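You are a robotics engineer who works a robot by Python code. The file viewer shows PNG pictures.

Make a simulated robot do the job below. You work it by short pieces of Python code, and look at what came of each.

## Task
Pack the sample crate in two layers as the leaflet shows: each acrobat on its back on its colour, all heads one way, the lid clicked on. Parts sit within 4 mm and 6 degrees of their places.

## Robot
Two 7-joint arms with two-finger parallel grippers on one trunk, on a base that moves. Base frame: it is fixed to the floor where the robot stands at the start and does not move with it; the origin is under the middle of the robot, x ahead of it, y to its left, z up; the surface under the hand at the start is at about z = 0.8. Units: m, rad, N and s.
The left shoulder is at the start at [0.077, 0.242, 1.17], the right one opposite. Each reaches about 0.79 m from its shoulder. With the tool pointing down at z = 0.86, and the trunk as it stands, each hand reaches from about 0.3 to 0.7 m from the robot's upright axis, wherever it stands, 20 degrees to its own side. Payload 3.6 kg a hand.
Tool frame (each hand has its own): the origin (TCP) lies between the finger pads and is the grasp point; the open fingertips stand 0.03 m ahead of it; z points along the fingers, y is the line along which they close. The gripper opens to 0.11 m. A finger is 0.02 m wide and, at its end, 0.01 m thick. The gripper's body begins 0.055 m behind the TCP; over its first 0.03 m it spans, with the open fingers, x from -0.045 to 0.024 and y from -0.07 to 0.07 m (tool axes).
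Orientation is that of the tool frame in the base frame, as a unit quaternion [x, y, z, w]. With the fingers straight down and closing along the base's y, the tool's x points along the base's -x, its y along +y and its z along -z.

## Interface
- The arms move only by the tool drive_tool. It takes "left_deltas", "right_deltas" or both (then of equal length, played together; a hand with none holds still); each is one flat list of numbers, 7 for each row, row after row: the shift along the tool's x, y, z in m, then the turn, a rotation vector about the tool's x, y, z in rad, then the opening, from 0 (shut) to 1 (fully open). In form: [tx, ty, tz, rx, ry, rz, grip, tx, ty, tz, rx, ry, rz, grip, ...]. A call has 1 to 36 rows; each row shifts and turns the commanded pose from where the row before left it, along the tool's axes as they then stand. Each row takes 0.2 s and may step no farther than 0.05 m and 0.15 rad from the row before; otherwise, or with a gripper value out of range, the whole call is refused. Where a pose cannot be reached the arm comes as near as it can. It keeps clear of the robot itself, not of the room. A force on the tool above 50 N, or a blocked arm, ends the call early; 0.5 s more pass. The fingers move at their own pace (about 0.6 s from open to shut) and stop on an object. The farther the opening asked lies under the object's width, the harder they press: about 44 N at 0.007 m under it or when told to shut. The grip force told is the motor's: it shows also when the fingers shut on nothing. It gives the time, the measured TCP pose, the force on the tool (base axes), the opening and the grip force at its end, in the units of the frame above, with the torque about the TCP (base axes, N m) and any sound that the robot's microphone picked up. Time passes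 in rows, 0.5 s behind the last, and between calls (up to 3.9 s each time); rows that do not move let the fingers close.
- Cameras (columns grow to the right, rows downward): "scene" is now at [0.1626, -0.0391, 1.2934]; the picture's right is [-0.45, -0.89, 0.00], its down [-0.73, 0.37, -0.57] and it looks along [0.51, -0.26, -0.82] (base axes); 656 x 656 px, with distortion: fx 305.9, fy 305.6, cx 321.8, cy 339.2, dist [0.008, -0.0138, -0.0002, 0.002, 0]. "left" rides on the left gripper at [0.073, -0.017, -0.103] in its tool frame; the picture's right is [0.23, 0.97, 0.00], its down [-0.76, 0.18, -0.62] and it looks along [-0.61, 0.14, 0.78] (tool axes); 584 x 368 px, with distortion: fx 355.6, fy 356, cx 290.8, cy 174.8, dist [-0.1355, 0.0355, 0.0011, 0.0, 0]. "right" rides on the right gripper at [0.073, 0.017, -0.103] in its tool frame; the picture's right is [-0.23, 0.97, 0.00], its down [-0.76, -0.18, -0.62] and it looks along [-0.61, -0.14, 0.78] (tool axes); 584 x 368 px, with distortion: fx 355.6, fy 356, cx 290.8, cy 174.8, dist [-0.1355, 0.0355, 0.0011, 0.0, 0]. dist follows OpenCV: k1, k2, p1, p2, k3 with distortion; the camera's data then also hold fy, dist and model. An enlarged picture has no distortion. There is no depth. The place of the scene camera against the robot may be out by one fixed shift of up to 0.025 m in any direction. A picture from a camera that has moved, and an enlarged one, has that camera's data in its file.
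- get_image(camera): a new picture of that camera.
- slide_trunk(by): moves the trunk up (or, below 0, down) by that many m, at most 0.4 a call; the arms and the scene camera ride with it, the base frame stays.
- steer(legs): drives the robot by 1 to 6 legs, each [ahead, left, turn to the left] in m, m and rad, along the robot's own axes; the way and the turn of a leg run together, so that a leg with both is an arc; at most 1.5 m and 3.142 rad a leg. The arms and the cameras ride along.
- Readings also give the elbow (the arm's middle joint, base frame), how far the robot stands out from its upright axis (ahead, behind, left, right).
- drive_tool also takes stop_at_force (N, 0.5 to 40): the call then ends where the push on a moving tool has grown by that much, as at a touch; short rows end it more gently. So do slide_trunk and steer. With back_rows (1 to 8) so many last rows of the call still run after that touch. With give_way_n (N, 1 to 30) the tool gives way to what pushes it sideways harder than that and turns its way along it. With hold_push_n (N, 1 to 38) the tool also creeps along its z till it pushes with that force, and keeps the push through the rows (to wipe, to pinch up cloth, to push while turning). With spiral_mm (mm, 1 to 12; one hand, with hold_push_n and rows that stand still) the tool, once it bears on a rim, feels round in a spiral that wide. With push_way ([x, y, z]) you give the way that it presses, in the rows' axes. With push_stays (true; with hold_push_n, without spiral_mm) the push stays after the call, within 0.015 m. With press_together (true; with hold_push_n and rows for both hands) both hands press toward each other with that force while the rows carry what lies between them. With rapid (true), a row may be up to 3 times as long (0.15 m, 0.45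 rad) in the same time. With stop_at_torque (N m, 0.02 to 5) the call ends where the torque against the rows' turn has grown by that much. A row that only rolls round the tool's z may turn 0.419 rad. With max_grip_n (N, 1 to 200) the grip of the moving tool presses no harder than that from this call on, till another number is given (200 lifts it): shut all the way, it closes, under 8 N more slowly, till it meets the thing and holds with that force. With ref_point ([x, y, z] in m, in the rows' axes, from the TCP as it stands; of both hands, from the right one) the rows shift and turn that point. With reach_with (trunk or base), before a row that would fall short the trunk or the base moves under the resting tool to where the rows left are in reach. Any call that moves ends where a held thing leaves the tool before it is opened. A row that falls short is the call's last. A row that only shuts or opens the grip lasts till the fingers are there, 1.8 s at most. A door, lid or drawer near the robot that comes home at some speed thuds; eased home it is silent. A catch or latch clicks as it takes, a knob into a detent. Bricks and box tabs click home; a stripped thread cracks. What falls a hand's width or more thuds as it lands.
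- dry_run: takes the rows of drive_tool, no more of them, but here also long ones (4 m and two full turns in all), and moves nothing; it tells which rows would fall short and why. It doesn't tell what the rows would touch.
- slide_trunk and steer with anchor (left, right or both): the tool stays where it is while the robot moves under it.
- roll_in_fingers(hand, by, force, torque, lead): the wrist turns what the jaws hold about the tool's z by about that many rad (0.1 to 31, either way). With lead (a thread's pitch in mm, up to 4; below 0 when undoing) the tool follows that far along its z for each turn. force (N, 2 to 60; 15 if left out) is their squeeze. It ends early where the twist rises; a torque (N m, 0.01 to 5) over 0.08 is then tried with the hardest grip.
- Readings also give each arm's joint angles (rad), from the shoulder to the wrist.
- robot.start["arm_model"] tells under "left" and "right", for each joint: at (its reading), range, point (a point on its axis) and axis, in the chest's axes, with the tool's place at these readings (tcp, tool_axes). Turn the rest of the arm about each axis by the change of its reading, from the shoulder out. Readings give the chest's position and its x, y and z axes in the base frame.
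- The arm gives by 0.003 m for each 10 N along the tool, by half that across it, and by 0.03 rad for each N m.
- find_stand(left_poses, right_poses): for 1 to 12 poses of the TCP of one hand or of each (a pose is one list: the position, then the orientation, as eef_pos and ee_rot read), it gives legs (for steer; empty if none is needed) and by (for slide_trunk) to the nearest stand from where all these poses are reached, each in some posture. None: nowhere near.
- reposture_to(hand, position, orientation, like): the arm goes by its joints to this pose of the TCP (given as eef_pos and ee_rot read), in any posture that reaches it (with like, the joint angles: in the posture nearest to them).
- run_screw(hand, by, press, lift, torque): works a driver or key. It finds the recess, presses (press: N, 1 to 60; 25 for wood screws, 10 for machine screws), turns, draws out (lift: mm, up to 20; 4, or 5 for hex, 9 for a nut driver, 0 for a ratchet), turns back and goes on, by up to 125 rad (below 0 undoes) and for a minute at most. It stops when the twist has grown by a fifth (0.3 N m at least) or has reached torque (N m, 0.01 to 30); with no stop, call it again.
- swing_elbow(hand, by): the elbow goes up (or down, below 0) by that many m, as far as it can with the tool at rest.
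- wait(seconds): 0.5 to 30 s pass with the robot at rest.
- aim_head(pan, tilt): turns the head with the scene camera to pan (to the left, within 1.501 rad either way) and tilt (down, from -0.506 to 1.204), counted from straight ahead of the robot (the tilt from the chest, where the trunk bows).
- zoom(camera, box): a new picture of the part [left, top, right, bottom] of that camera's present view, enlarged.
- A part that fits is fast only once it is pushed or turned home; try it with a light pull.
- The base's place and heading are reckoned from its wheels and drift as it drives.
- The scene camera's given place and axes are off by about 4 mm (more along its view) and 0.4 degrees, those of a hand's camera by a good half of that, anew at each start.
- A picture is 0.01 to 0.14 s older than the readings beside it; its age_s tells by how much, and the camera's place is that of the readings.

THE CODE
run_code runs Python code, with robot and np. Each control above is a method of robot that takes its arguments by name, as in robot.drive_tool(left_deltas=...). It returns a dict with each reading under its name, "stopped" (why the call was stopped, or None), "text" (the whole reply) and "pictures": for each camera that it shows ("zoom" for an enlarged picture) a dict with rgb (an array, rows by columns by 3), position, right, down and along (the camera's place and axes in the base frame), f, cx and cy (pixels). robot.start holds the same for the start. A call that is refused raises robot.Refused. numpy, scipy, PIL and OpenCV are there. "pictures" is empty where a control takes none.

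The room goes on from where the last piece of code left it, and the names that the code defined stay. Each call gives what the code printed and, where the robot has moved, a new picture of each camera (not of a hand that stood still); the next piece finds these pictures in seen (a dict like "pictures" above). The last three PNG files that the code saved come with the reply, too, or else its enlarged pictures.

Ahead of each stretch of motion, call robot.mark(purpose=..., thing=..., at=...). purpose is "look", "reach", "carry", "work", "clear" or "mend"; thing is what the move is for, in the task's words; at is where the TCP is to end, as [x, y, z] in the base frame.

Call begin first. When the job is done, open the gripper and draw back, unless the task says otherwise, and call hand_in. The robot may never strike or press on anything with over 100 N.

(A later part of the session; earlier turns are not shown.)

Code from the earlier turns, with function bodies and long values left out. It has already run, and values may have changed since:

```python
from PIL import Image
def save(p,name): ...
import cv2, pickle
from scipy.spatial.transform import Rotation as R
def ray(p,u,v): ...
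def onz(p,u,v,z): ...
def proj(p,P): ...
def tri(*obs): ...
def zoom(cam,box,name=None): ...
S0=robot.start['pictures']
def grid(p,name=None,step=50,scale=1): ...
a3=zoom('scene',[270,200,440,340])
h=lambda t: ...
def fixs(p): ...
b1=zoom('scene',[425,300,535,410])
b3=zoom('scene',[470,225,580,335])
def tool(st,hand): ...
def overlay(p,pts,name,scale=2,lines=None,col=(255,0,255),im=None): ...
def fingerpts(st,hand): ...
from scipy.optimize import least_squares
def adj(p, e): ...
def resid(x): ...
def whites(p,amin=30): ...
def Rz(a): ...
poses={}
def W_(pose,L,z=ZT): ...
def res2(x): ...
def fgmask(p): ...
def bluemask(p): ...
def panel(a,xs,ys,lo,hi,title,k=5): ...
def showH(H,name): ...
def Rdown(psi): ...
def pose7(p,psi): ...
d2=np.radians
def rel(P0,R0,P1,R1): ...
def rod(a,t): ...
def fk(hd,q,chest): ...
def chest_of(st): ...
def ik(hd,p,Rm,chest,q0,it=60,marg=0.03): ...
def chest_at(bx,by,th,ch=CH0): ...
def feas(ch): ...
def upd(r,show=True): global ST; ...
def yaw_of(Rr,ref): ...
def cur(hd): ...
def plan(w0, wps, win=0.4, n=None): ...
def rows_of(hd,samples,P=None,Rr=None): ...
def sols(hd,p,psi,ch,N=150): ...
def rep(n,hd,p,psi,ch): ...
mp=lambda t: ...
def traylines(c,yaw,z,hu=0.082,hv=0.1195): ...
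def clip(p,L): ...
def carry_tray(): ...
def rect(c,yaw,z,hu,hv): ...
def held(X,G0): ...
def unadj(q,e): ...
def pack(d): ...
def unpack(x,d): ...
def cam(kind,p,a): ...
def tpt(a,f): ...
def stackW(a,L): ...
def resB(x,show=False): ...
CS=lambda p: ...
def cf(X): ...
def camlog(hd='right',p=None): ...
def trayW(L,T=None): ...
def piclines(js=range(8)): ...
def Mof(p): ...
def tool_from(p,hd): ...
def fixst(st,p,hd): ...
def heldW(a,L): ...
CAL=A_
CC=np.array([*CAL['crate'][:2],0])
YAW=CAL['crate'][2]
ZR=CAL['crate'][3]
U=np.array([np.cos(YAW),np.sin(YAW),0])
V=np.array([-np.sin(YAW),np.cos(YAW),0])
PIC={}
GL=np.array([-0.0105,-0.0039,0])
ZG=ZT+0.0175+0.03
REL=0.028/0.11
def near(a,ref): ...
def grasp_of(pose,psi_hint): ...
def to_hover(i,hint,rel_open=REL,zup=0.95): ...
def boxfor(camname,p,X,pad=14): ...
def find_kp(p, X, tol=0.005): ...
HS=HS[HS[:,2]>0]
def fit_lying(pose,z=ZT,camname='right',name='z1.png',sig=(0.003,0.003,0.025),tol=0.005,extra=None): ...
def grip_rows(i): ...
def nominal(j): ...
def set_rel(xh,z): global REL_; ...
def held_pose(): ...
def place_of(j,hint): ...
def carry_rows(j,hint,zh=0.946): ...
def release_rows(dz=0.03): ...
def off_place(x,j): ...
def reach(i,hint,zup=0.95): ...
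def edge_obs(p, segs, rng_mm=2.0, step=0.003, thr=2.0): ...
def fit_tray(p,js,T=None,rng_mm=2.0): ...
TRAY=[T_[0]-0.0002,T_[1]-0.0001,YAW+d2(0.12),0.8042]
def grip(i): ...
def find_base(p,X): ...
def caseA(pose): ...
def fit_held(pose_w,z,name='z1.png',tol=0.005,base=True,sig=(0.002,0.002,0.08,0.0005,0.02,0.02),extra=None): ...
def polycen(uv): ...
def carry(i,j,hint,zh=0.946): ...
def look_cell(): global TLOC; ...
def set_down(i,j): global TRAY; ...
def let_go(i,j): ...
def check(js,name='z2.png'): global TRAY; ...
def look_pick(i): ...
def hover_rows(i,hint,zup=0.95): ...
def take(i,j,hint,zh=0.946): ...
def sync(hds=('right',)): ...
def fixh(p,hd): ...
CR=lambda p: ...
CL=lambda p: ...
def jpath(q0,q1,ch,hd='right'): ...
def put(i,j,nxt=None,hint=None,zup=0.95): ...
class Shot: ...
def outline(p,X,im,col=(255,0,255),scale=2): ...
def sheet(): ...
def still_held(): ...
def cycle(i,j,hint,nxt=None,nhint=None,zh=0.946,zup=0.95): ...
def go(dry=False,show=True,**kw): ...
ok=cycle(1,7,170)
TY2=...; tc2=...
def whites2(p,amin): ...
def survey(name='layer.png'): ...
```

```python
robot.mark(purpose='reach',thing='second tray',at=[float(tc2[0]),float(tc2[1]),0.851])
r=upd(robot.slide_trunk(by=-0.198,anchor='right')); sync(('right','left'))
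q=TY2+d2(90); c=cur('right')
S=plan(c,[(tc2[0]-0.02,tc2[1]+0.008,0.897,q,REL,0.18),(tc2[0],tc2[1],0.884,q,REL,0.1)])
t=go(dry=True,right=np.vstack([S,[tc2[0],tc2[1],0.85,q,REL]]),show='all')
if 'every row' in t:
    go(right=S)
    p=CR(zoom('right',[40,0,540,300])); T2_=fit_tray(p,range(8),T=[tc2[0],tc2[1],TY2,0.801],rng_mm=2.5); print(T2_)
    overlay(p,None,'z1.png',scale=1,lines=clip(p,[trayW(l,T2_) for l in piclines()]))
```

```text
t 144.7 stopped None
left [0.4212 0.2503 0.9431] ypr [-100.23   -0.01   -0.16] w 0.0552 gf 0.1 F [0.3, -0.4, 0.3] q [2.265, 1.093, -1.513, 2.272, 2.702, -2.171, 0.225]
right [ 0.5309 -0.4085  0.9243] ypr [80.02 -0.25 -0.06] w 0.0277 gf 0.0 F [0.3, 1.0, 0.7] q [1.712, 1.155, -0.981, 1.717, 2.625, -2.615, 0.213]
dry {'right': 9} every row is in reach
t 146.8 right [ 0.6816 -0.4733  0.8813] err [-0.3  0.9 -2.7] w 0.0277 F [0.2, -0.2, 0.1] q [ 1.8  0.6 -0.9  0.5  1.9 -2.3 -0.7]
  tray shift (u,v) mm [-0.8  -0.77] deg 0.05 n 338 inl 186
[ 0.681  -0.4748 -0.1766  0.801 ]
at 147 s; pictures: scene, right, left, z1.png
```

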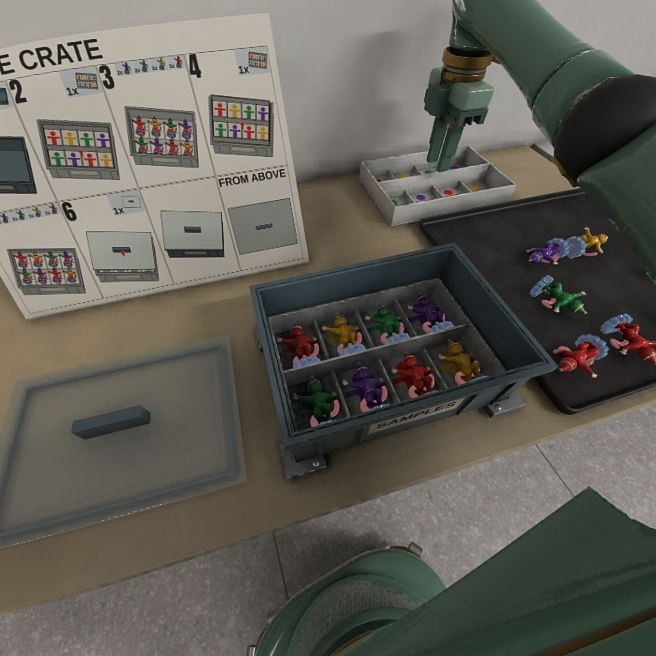

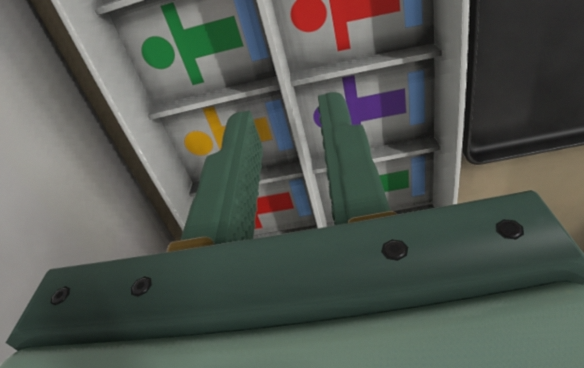

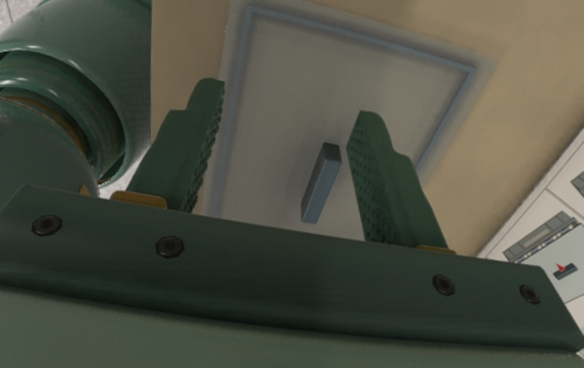

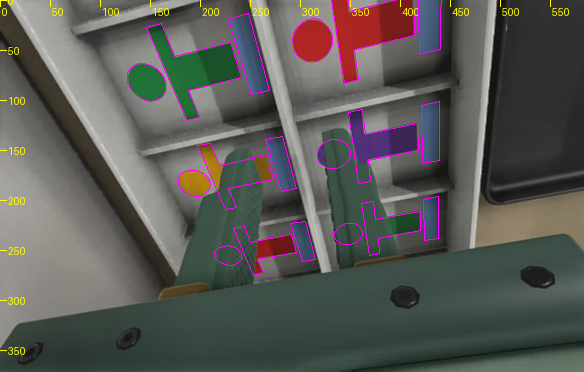

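```python
gp=np.array([T2_[0],T2_[1],0])*0.7+tc2*0.3; q=TY2+d2(90)
down=plan(cur('right'),[(gp[0],gp[1],0.8505,q,REL,0.06)],win=0.3); w0=down[-1].copy(); w0[4]=0
def carry2(c): return plan(c,[(c[0],c[1],0.868,c[3],0,0.05),(*(gp-U*0.008)[:2],0.895,q,0,0.12),(*(gp-U*0.14+V*0.06)[:2],0.958,q,0,0.16),(CC[0],CC[1],0.958,YAW+d2(90),0,0.16),(CC[0],CC[1],0.948,YAW+d2(90),0,0.04)])
t=go(dry=True,right=np.vstack([down,carry2(w0),[CC[0],CC[1],0.888,YAW+d2(90),0]]),show='all')
if 'every row' in t:
    robot.mark(purpose='reach',thing='second tray',at=[float(gp[0]),float(gp[1]),0.8505])
    r=go(right=np.vstack([down,w0]),max_grip_n=28)
    if 0.001<r['right_grip_width']<0.004:
        p=CR(zoom('right',[40,0,540,300])); Tg=fit_tray(p,range(8),T=T2_); c=cur('right'); TREL=(Rz(-c[3])@(np.array([Tg[0],Tg[1],Tg[3]])-c[:3]),Tg[2]-c[3]); print(TREL)
        robot.mark(purpose='carry',thing='second tray',at=[float(CC[0]),float(CC[1]),0.890])
        r=go(right=carry2(c))
        c=cur('right'); Th=c[:3]+Rz(c[3])@TREL[0]; Th=[Th[0],Th[1],c[3]+TREL[1],Th[2]]; print('held',cf([[Th[0],Th[1],Th[3]]]),np.degrees(Th[2]-YAW))
        p=CR(zoom('right',[40,0,540,300])); fit_tray(p,range(8),T=Th)
        p=CS(zoom('scene',[240,220,590,470])); Ts=fit_tray(p,range(8),T=Th,rng_mm=3); print('scene',cf([[Ts[0],Ts[1],Ts[3]]]),np.degrees(Ts[2]-YAW))
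        for bx,n in (([250,360,360,470],'z1.png'),([480,295,590,405],'z2.png')):
            p=CS(zoom('scene',bx)); im=overlay(p,None,None,scale=1,lines=[rect(Ts,Ts[2],Ts[3]+dz,0.0821,0.1194) for dz in (0,0.037)]); overlay(p,None,n,scale=1,lines=[rect(CC,YAW,ZR,*CAL['cdim'][:2]),rect(CC,YAW,ZR,*CAL['cdim'][2:])],col=(0,255,0),im=im)
```

```text
dry {'right': 26} every row is in reach
t 149.8 right [ 0.6831 -0.4752  0.851 ] err [ 1.8 -0.5  0.5] w 0.0023 F [0.4, -0.5, 0.8] q [ 1.8  0.6 -0.9  0.6  1.8 -2.2 -0.7]
  tray shift (u,v) mm [1.75 0.51] deg -0.23 n 147 inl 89
(array([ 0.0005,  0.0004, -0.05  ]), np.float64(-1.5698099117952442))
t 152.5 right [ 0.5387 -0.3707  0.9558] err [ 147.4 -204.8    7.8] w 0.0 F [-0.6, 0.2, 0.5] q [ 2.1  1.1 -1.4  1.7  2.6 -2.4  0.2] stopped in row 12 (right hand): the held thing left the tool; the commanded pose is now the measured one
held [[ 0.181  -0.175   0.9058]] 0.3415471446242425
  tray: too few edges 13
  tray: too few edges 2
scene [[ 0.181  -0.175   0.9058]] 0.3415471446242425
at 152 s; pictures: scene, right, z1.png, z2.png
```

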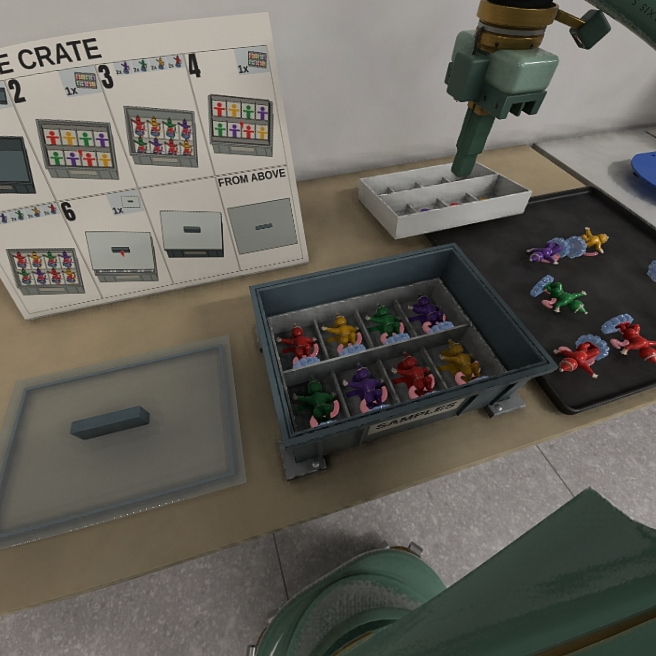

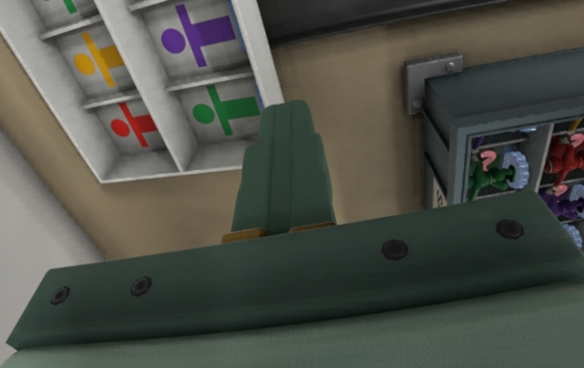

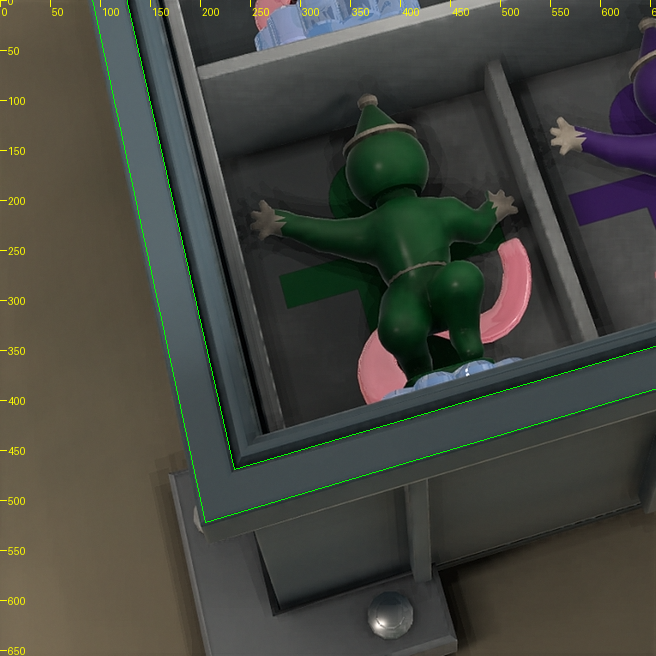

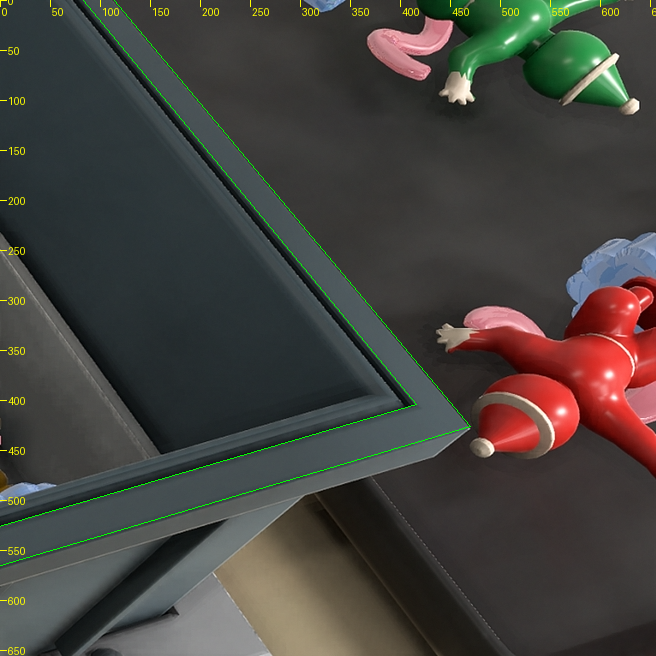

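```python
print('\n'.join(l for l in r['text'].split('\n') if not l.startswith('left')))
u1=zoom('scene',[350,110,540,290]); grid(u1,scale=2).crop((0,250,1312,1050)).save('z1.png')
u2=zoom('right',[20,0,320,200]); grid(u2,'z2.png',scale=2)
```

```text
time_s: 152.5
right_eef_pos: [0.5392, -0.3701, 0.9552]
right_ee_rot: [-0.643, 0.766, -0.006, -0.001]
right_wrist_force: [-0.6, 0.2, 0.5]
right_wrist_torque: [0.0, 0.02, 0.04]
right_grip_width: 0.0
right_grasp_force: 34.4
right_joint angles: [2.096, 1.101, -1.391, 1.712, 2.634, -2.44, 0.178]
right_elbow: [0.3019, -0.5065, 1.0484]
right joints allow a turn about the tool's z of: [3.316, -3.491]
trunk travel left (down, up): [-0.134, 0.629]
robot x, y, heading: [-0.0019, -0.0006, 0.002]
stands out: [0.597, 0.27, 0.567, 0.575]
chest position: [0.1207, 0.0002, 1.0209]
chest axes: [[0.9426, -0.0002, -0.3338], [0.0002, 1.0, 0.0], [0.3338, -0.0001, 0.9426]]
head pan, tilt: [-0.464, 0.963]
stopped in row 12 (right hand): the held thing left the tool; the commanded pose is now the measured one
at 152 s; pictures: z1.png, z2.png
```

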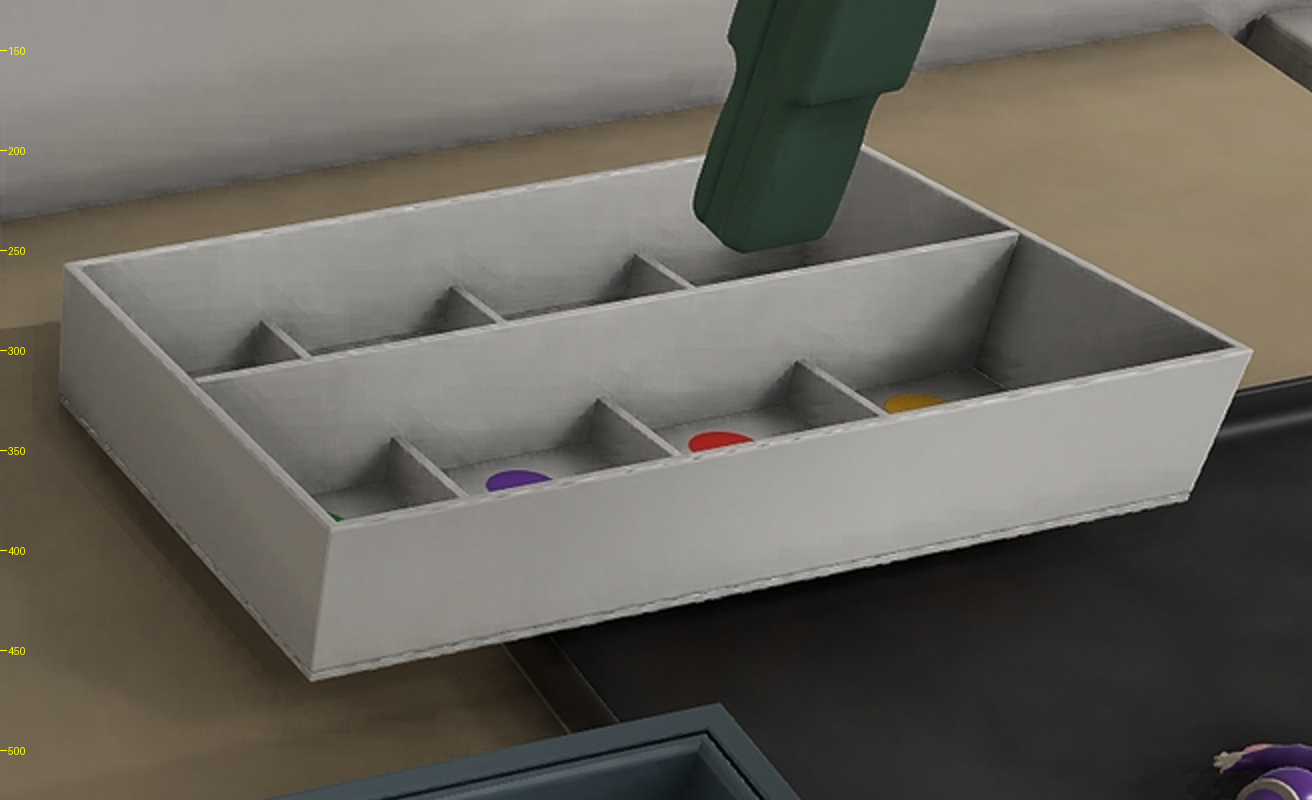

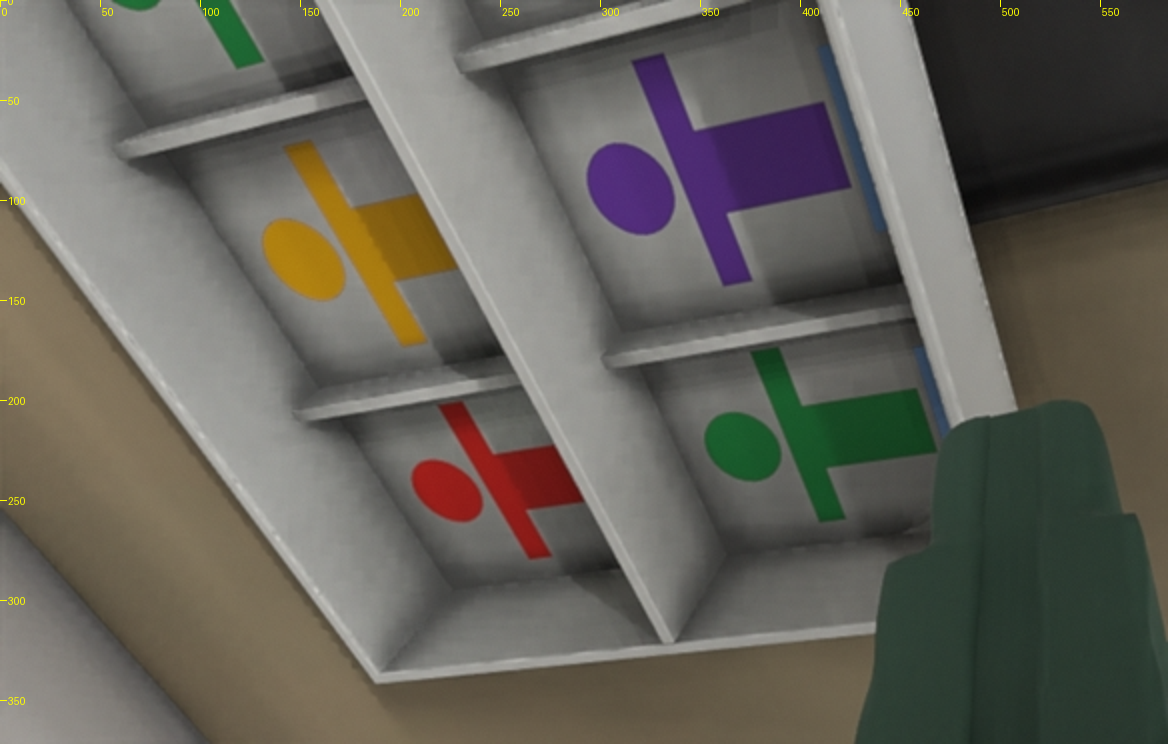

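```python
OB=[(CS(u1),[(('c',1,1,1),(65,514)),(('c',-1,1,1),(332,777)),(('c',-1,-1,1),(1253,600)),(('c',1,-1,1),(862,395)),(('c',-1,1,0),(313,931)),(('c',-1,-1,0),(1189,748)),(('c',1,1,0),(59,652))]),
(CR(u2),[(('c',1,1,1),(377,683)),((5,'h',0),(631,189)),((4,'h',0),(743,446)),((1,'h',0),(304,259)),((0,'h',0),(447,490)),((5,'a1',1),(724,286)),((5,'a0',1),(752,280)),((5,'a1',-1),(632,60)),((5,'b',1),(851,187)),((5,'b',-1),(824,101)),((4,'a1',1),(820,522)),((4,'b',1),(936,452))])]
def T6(x,L): return R.from_euler('ZYX',x[3:6]).apply(L)+x[:3]
f=lambda x:np.concatenate([(proj(p,T6(x,np.array([tpt(CAL,a) for a,t in L])))-np.array([h(t) for a,t in L])).ravel() for p,L in OB])
so=least_squares(f,[0.63,-0.45,0.81,TY2,0.1,0],x_scale=0.001); X6=so.x; print(X6[:3],np.degrees(X6[3:]),so.fun.round(1))
print(T6(X6,np.array([tpt(CAL,('c',a,b,0)) for a,b in ((-1,1),(-1,-1),(1,-1),(1,1))])))
for i in (6,7): x,n=fit_lying(poses[i],camname='scene',name=None)
# has the black sheet moved? its near corner and far corner, now and at the start
p=CS(zoom('scene',[400,160,656,420])); q0_=CS(S0['scene'])
pts=[onz(CS(b1),*h((522,1246)),0.815),onz(CS(b3),*h((560,94)),0.815),onz(CS(a3),*h((872,592)),0.815)]
overlay(p,np.array(pts),'z1.png',scale=1)
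```

```text
[ 0.6233 -0.4379  0.8121] [-10.3071   8.4624  -0.0206] [ 1.3  0.6 -0.  -0.1  2.5  0.5 -9.  -4.5 -0.9 -0.4  0.9  2.5  1.7  0.4 -2.1 -1.2  0.2 -0.3 -0.5  0.9 -0.4 -1.8 -0.7 -0.9 -0.2 -0.3  0.9  0.1  0.3 -0.8  1.3
  0.7  1.1  0.1 -0.7  0.6  0.7  1.1]
[[ 0.5647 -0.3058  0.8241]
 [ 0.5219 -0.5408  0.8242]
 [ 0.682  -0.57    0.8   ]
 [ 0.7247 -0.3349  0.7999]]
   kp 0 off 0.5 mm area 14.1   kp 1 off 0.5 mm area 30.4   kp 2 off 0.7 mm area 19.9
  shift mm [0.4 0.2] turn 1.0 res mm [ 0.59  0.01 -0.69 -0.03  0.12  0.08]
   kp 1 off 0.7 mm area 28.4   kp 2 off 0.1 mm area 29.8
  shift mm [0.2 0.1] turn 0.6 res mm [ 0.08  0.34 -0.08 -0.3 ]
at 152 s; pictures: z1.png
```

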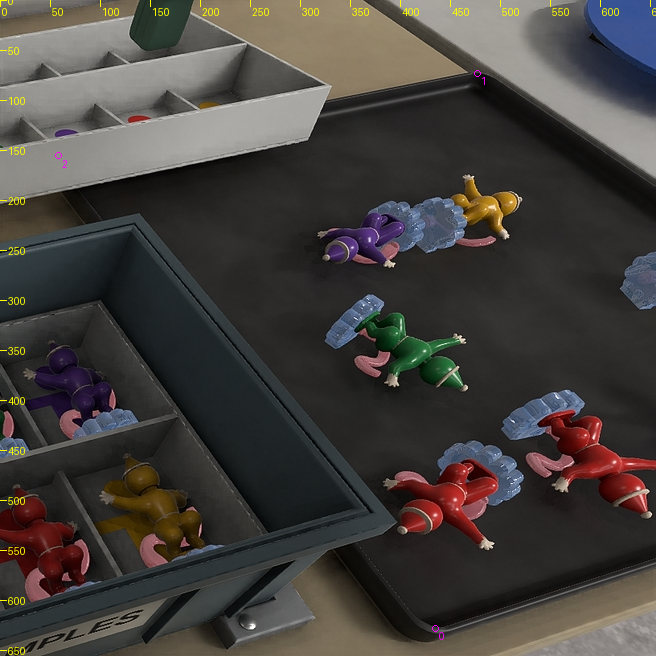

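```python
RT=R.from_euler('ZYX',X6[3:6]); TILT=(RT*R.from_euler('z',-X6[3])).as_rotvec(); q=X6[3]+d2(90)
Gp=T6(X6,[0,0,0.048]); Hp=T6(X6,[0,0,0.048+0.036]); print(Gp,Hp,TILT)
def tilted(S,t0,t1,f=None):
    s=np.linspace(0,1,len(S)+1)[1:] if f is None else f
    s=np.clip(s,0,1); s=s*s*(3-2*s)
    return np.c_[S,np.outer(1-s,t0)+np.outer(s,t1)]
c=cur('right'); c[4]=REL
S=tilted(plan(c,[(*(Hp+[-0.012,0.006,0.02]),q,REL,0.15),(*Hp,q,REL,0.08)]),np.zeros(3),TILT)
t=go(dry=True,right=np.vstack([S,[*Gp,q,REL,*TILT]]),show='all')
if 'every row' in t:
    robot.mark(purpose='mend',thing='second tray',at=[float(a) for a in Gp]); r=go(right=S)
    p=CR(zoom('right',[40,0,540,300])); overlay(p,None,'z1.png',scale=1,lines=clip(p,[T6(X6,l) for l in piclines()]+[T6(X6,np.linspace([0,-0.12,0.037],[0,0.12,0.037],20))]))
```

```text
[ 0.6303 -0.4391  0.8595] [ 0.6355 -0.4401  0.8952] [0.0261 0.1454 0.    ]
dry {'right': 9} every row is in reach
t 154.6 right [ 0.6343 -0.4404  0.8964] err [-1.2 -0.3  1.3] w 0.0282 F [0.2, -1.1, -0.2] q [ 1.9  0.8 -1.3  0.9  2.4 -2.5 -0.3]
at 155 s; pictures: scene, right, z1.png
```

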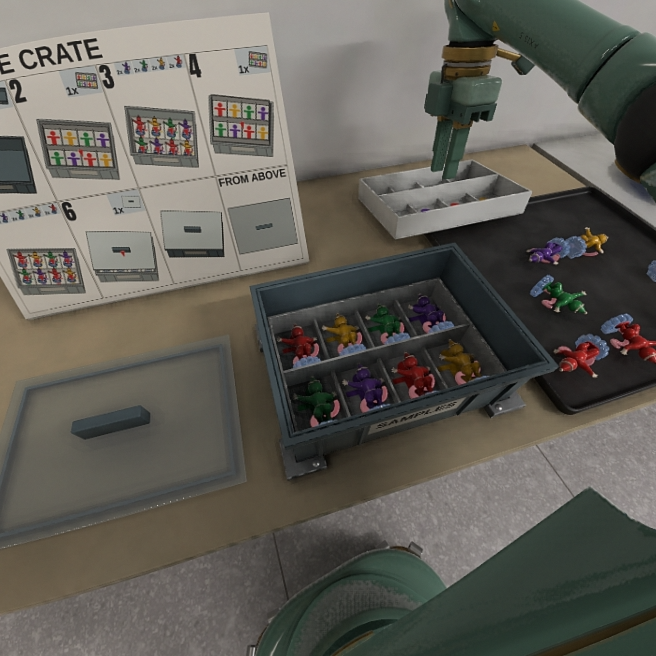

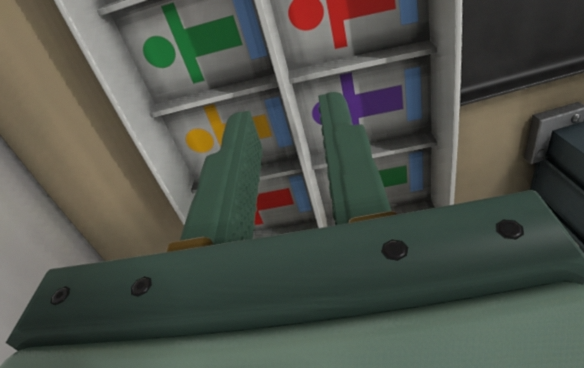

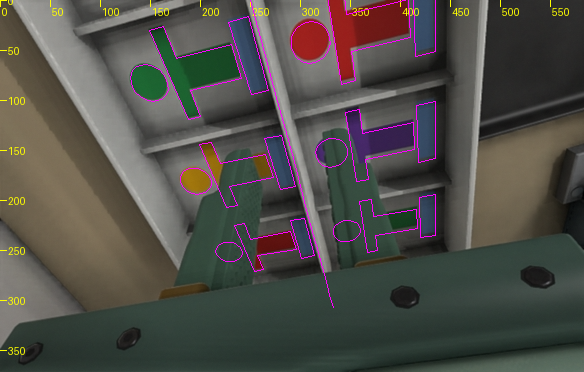

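```python
c=cur('right'); Gq=Gp+V*0.0003
S=plan(c,[(*Gq,q,REL,0.05)],win=0.3); S=tilted(S,TILT,TILT); e=S[-1].copy(); e[4]=0
robot.mark(purpose='mend',thing='second tray',at=[float(a) for a in Gq])
r=go(right=np.vstack([S,e,e]),max_grip_n=200); print('gf',r['right_grasp_force'])
img0=PIC['right']['rgb'].copy()
if 0.001<r['right_grip_width']<0.004 and r['right_grasp_force']>35:
    c=cur('right'); S=plan(c,[(c[0]-0.008,c[1]+0.002,c[2]+0.036,YAW+d2(90),0,0.03)],win=0.4); S=tilted(S,TILT,np.zeros(3))
    robot.mark(purpose='mend',thing='second tray',at=[float(a) for a in S[-1][:3]])
    r=go(right=S); print('gf',r['right_grasp_force'],r['right_wrist_torque'])
    Image.fromarray(np.hstack([img0,PIC['right']['rgb']])).save('z1.png')
```

```text
t 156.7 right [ 0.6313 -0.4384  0.8592] err [ 1.   0.4 -0.3] w 0.0022 F [0.0, -1.0, 1.0] q [ 1.8  0.8 -1.3  1.   2.3 -2.4 -0.3]
gf 43.9
t 159.0 right [ 0.6241 -0.4359  0.8935] err [ 0.7  0.5 -1.7] w 0.0022 F [-0.2, 0.0, -0.8] q [ 1.9  0.9 -1.2  1.2  2.3 -2.3 -0.3]
gf 44.3 [0.0, -0.02, 0.04]
at 159 s; pictures: scene, right, z1.png
```

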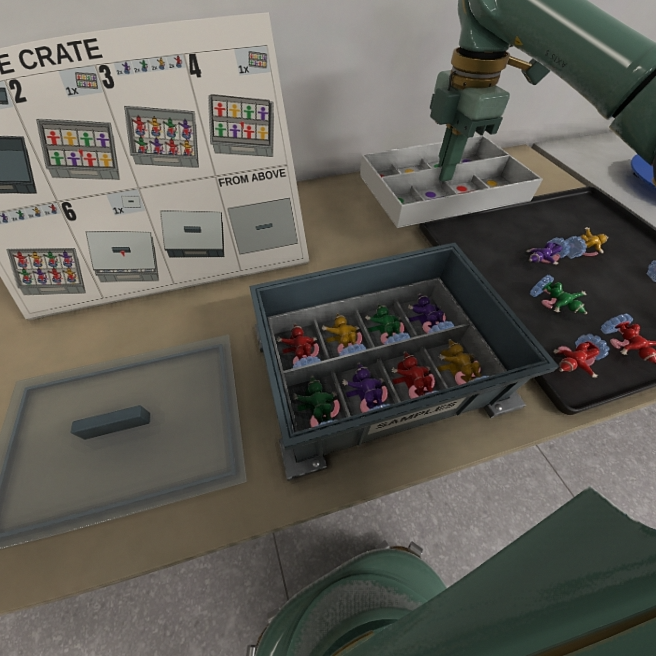

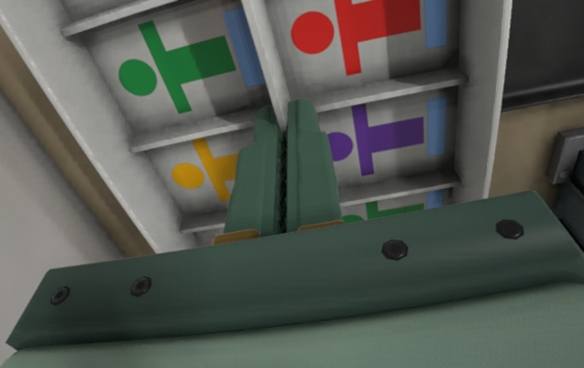

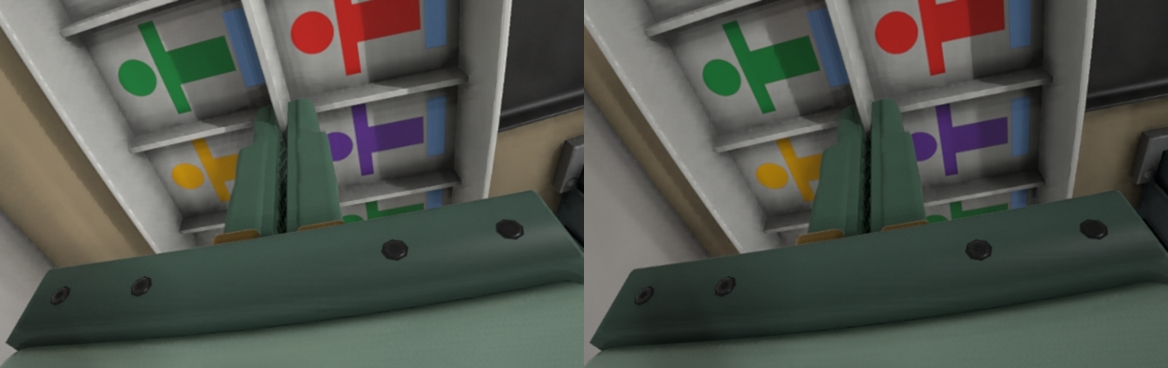

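```python
c=cur('right'); q=YAW+d2(90); Tc=np.array([TRAY[0],TRAY[1],0])*0.5+CC*0.5
mid=c[:3]-U*0.075+V*0.045
S=plan(c,[(mid[0],mid[1],0.953,q,0,0.10),(Tc[0],Tc[1],0.953,q,0,0.12),(Tc[0],Tc[1],0.947,q,0,0.04)],win=0.6)
t=go(dry=True,right=np.vstack([S,[Tc[0],Tc[1],0.887,q,0]]),show='all')
if 'every row' in t:
    robot.mark(purpose='carry',thing='second tray',at=[float(Tc[0]),float(Tc[1]),0.889])
    r=go(right=S); print('gf',r['right_grasp_force'])
    c=cur('right'); Th=[c[0],c[1],c[3]-d2(90),c[2]-0.0475]
    p=CR(zoom('right',[40,0,540,300])); Tr=fit_tray(p,range(8),T=Th); print('hand',cf([[Tr[0],Tr[1],Tr[3]]]),np.degrees(Tr[2]-YAW))
    p=CS(zoom('scene',[240,220,590,470])); Ts=fit_tray(p,range(8),T=Th,rng_mm=3); print('scene',cf([[Ts[0],Ts[1],Ts[3]]]),np.degrees(Ts[2]-YAW))
    ims=[]; ZM=[]
    for bx in ([250,360,360,470],[480,295,590,405]):
        p=CS(zoom('scene',bx)); ZM.append(p); im=overlay(p,None,None,scale=1,lines=[rect(Ts,Ts[2],Ts[3]+dz,0.0821,0.1194) for dz in (0,0.037)]); ims.append(np.array(overlay(p,None,None,scale=1,lines=[rect(CC,YAW,ZR,*CAL['cdim'][:2]),rect(CC,YAW,ZR,*CAL['cdim'][2:])],col=(0,255,0),im=im)))
    Image.fromarray(np.hstack(ims)).save('z1.png')
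```

```text
dry {'right': 22} every row is in reach
t 163.5 right [ 0.3904 -0.1662  0.9471] err [-1.2 -0.5  0.1] w 0.0022 F [-0.3, -0.8, -0.8] q [ 2.2  0.8 -1.4  2.3  2.7 -2.1  0.9]
gf 44.3
  tray shift (u,v) mm [ 0.28 -1.22] deg 0.18 n 293 inl 136
hand [[-0.0006 -0.0017  0.8996]] 0.012619677525996952
  tray shift (u,v) mm [0.4 0.2] deg 0.12 n 379 inl 248
scene [[-0.0005 -0.0003  0.8996]] -0.03998733829672346
at 164 s; pictures: scene, right, z1.png
```

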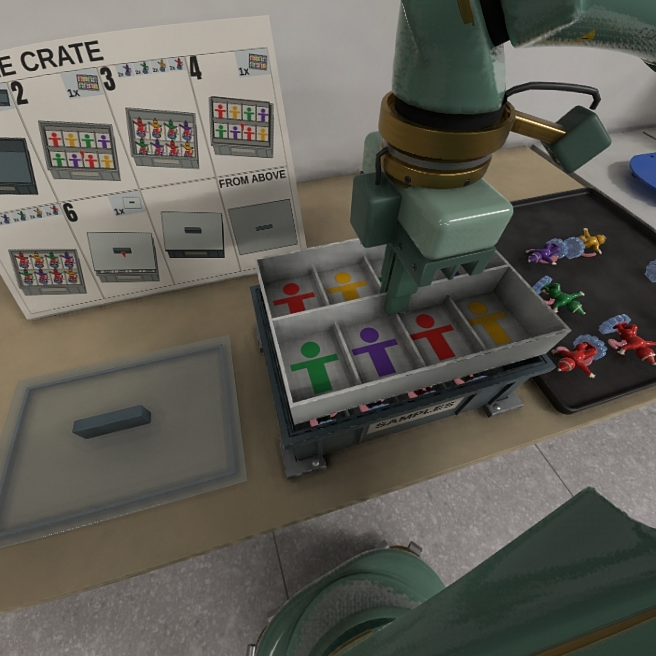

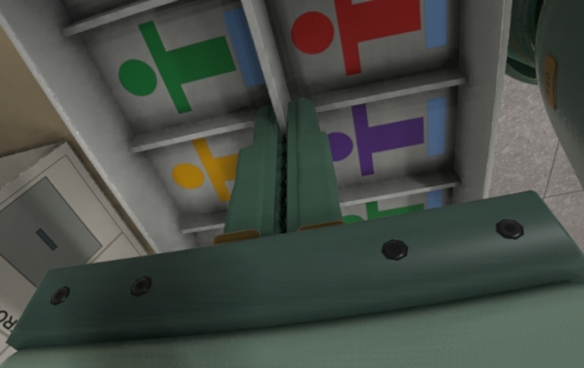

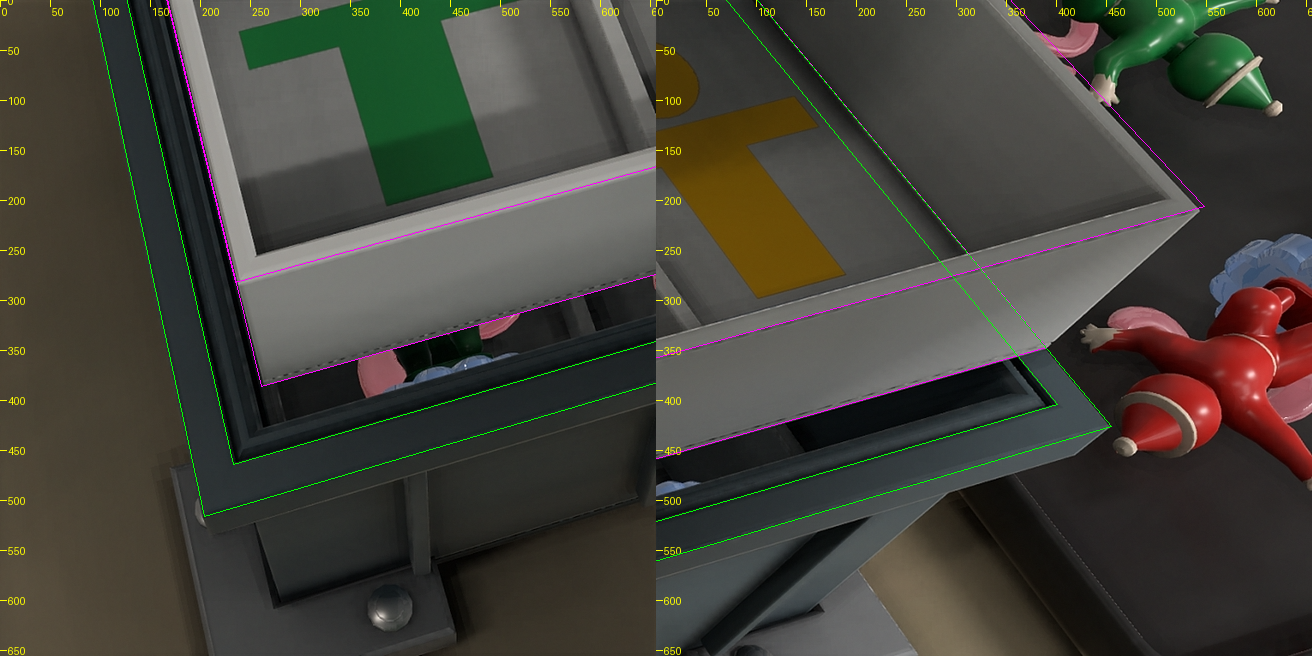

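```python
c=cur('right'); t=c.copy(); t[:3]+=U*0.0006+V*0.0006; t[3]+=d2(0.05)
S=[(*t[:2],z,t[3],0) for z in np.r_[c[2]-0.004,np.linspace(c[2]-0.018,c[2]-0.0584-0.004,4)]]
robot.mark(purpose='carry',thing='second tray',at=[float(t[0]),float(t[1]),0.889])
r=go(right=S,stop_at_force=5); print('went down',c[2]-cur('right')[2],r['right_wrist_torque'])
TRAY1=list(TRAY); Th=[CC[0],CC[1],YAW,0.8412]
p=CS(zoom('scene',[240,270,560,470])); Ts=fit_tray(p,range(8),T=Th,rng_mm=2.5); print('scene',cf([[Ts[0],Ts[1],Ts[3]]]),np.degrees(Ts[2]-YAW))
overlay(p,None,None,scale=2,lines=[rect(Ts,Ts[2],Ts[3]+0.037,0.0821,0.1194),rect(CC,YAW,ZR,*CAL['cdim'][:2])]).crop((0,200,1312,1100)).resize((984,675),Image.LANCZOS).save('z1.png')
```

```text
t 166.7 right [ 0.3914 -0.165   0.8901] err [0.3 0.7 5.4] w 0.0022 F [0.2, -0.9, -1.0] q [ 2.1  0.8 -1.5  2.4  2.5 -2.   0.9] stopped in row 5 (right hand): the force on the tool changed by as much as was asked; the commanded pose now lies on the row's line, as far along as the tool got
went down 0.05703231919656493 [0.02, -0.01, -0.04]
  tray shift (u,v) mm [ 1.13 -0.24] deg -0.05 n 358 inl 252
scene [[ 0.0011 -0.0002  0.8412]] -0.05271085176860881
at 167 s; pictures: scene, right, z1.png
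```

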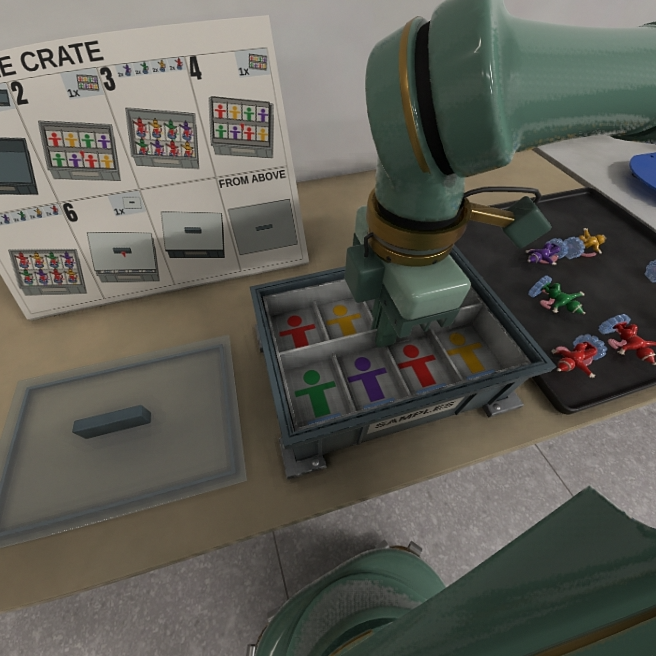

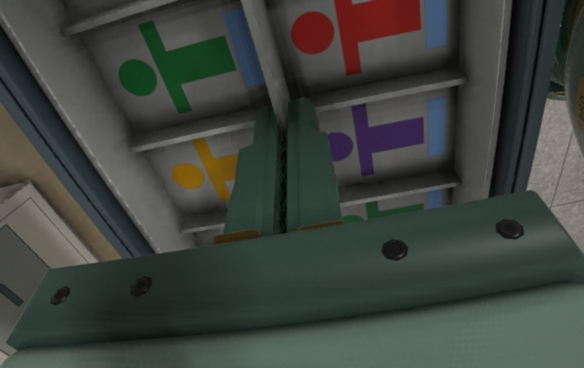

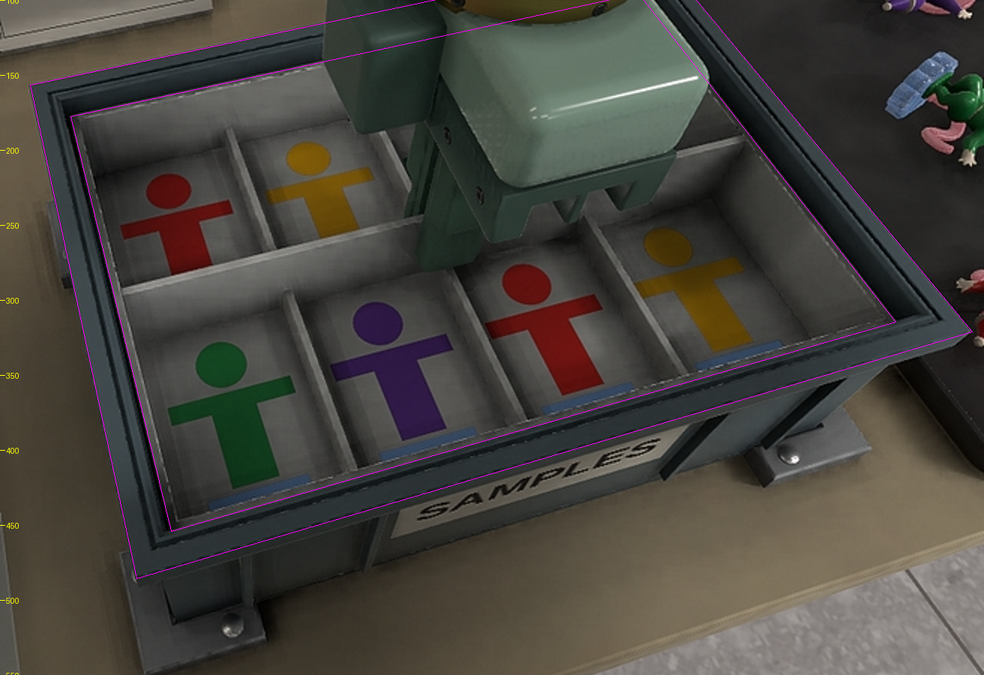

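```python
c=cur('right'); c[4]=REL
S=np.vstack([c,plan(c,[(c[0],c[1],0.938,c[3],REL,0.1)],win=0.3)])
robot.mark(purpose='clear',thing='second tray',at=[float(a) for a in S[-1][:3]]); go(right=S)
x,y,a=grasp_of(poses[7],d2(81))
robot.mark(purpose='reach',thing='yellow acrobat',at=[float(x),float(y),ZG])
r=upd(robot.slide_trunk(by=0.198,anchor='right')); sync(('right','left'))
p=CS(zoom('scene',[240,280,450,460])); Ts=fit_tray(p,range(8),T=Ts,rng_mm=2.5); print('scene',cf([[Ts[0],Ts[1],Ts[3]]]),np.degrees(Ts[2]-YAW))
p=CR(zoom('right',[40,0,540,300])); Tr=fit_tray(p,range(8),T=Ts)
TRAY=list(Ts); DONE={}
def trial(seq):
    c=cur('right'); S=[]
    for i,hint,j,ph in seq:
        x,y,a=grasp_of(poses[i],d2(hint)); N,zf=nominal(j); g=W_(N,GL)[0]; b=d2(ph)
        S+=[(x,y,0.92,a,0.3),(x,y,0.85,a,0.3),(x,y,0.92,a,0.3),((x+g[0])/2,(y+g[1])/2,0.957,(a+b)/2,0),(g[0],g[1],0.955,b,0),(g[0],g[1],0.89,b,0),(g[0],g[1],0.95,b,0)]
    return go(dry=True,right=S,show='all')
trial([(7,81,1,170),(15,172,3,170),(10,188,2,-10)])
Image.new('RGB',(8,8)).save('sheet.png')
```

```text
t 168.1 right [ 0.3925 -0.1651  0.9386] err [ 1.1 -0.1  0.6] w 0.028 F [0.4, -0.2, 0.6] q [ 2.2  0.8 -1.4  2.3  2.6 -2.1  0.8]
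t 172.0 stopped None
left [0.4225 0.2493 1.1394] ypr [-100.39   -0.22   -0.63] w 0.0552 gf 0.0 F [0.5, 0.8, 0.0] q [2.021, 0.96, -1.602, 1.983, 2.587, -2.131, 0.023]
right [ 0.3916 -0.1649  0.9381] ypr [80.18 -0.07  0.09] w 0.028 gf 0.0 F [0.6, -0.3, 0.0] q [1.429, 0.771, -1.573, 2.108, 1.887, -1.822, 0.518]
  tray shift (u,v) mm [ 0.01 -0.12] deg 0.15 n 416 inl 295
scene [[ 0.0011 -0.0004  0.8412]] 0.10205616006893643
  tray shift (u,v) mm [-0.96  0.63] deg 0.04 n 316 inl 194
dry {'right': 21} every row is in reach
at 172 s; pictures: scene, right, left, sheet.png
```

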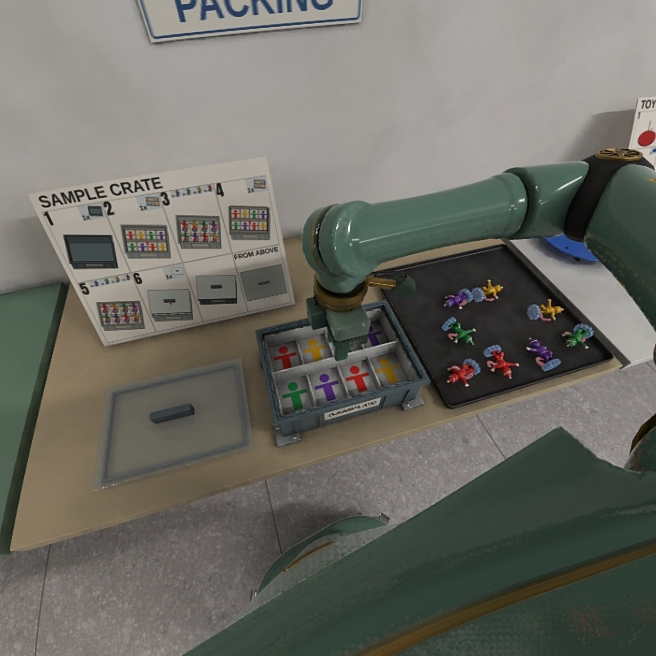

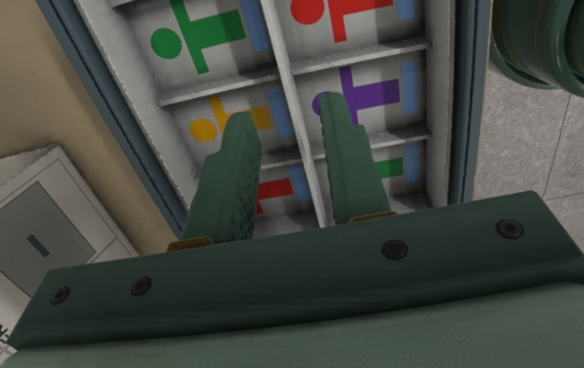

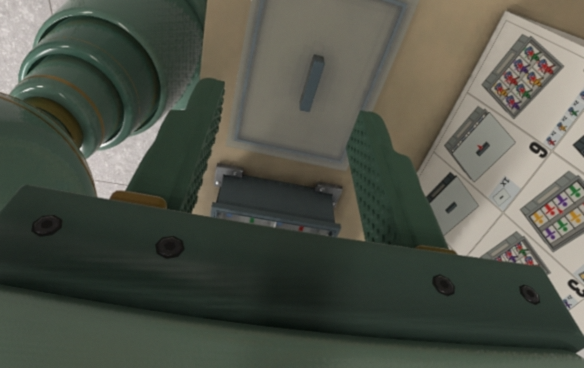

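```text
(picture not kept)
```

```python
p=CS(zoom('scene',[240,280,450,460])); Ts=fit_tray(p,range(8),T=[*Ts[:3],0.8419],rng_mm=2.5)
p=CR(zoom('right',[40,0,540,300])); Tr=fit_tray(p,range(8),T=Ts)
TRAY=list(Ts*0.6+Tr*0.4); print(cf([[TRAY[0],TRAY[1],TRAY[3]]]))
if reach(7,81,zup=0.94): look_pick(7)
sheet()
```

```text
tray shift (u,v) mm [-0.41  0.09] deg -0.01 n 412 inl 314
  tray shift (u,v) mm [-0.67  0.31] deg 0.08 n 373 inl 234
[[ 0.0005 -0.0001  0.8419]]
t 175.1 right [ 0.4201 -0.5717  0.8862] err [-2.6 -1.6  1.2] w 0.034 F [-0.5, -0.4, 0.2] q [ 1.2  1.3 -1.4  1.3  1.9 -1.4 -1. ]
   kp 0 off 0.8 mm area 13.8   kp 1 off 0.7 mm area 33.9
  shift mm [-0.9 -0.1  0. ] yaw,roll,pitch [ 0.2  0.  -0. ] res [-0.1  0.2  0.1 -0.3]
at 175 s; pictures: scene, right, sheet.png
```

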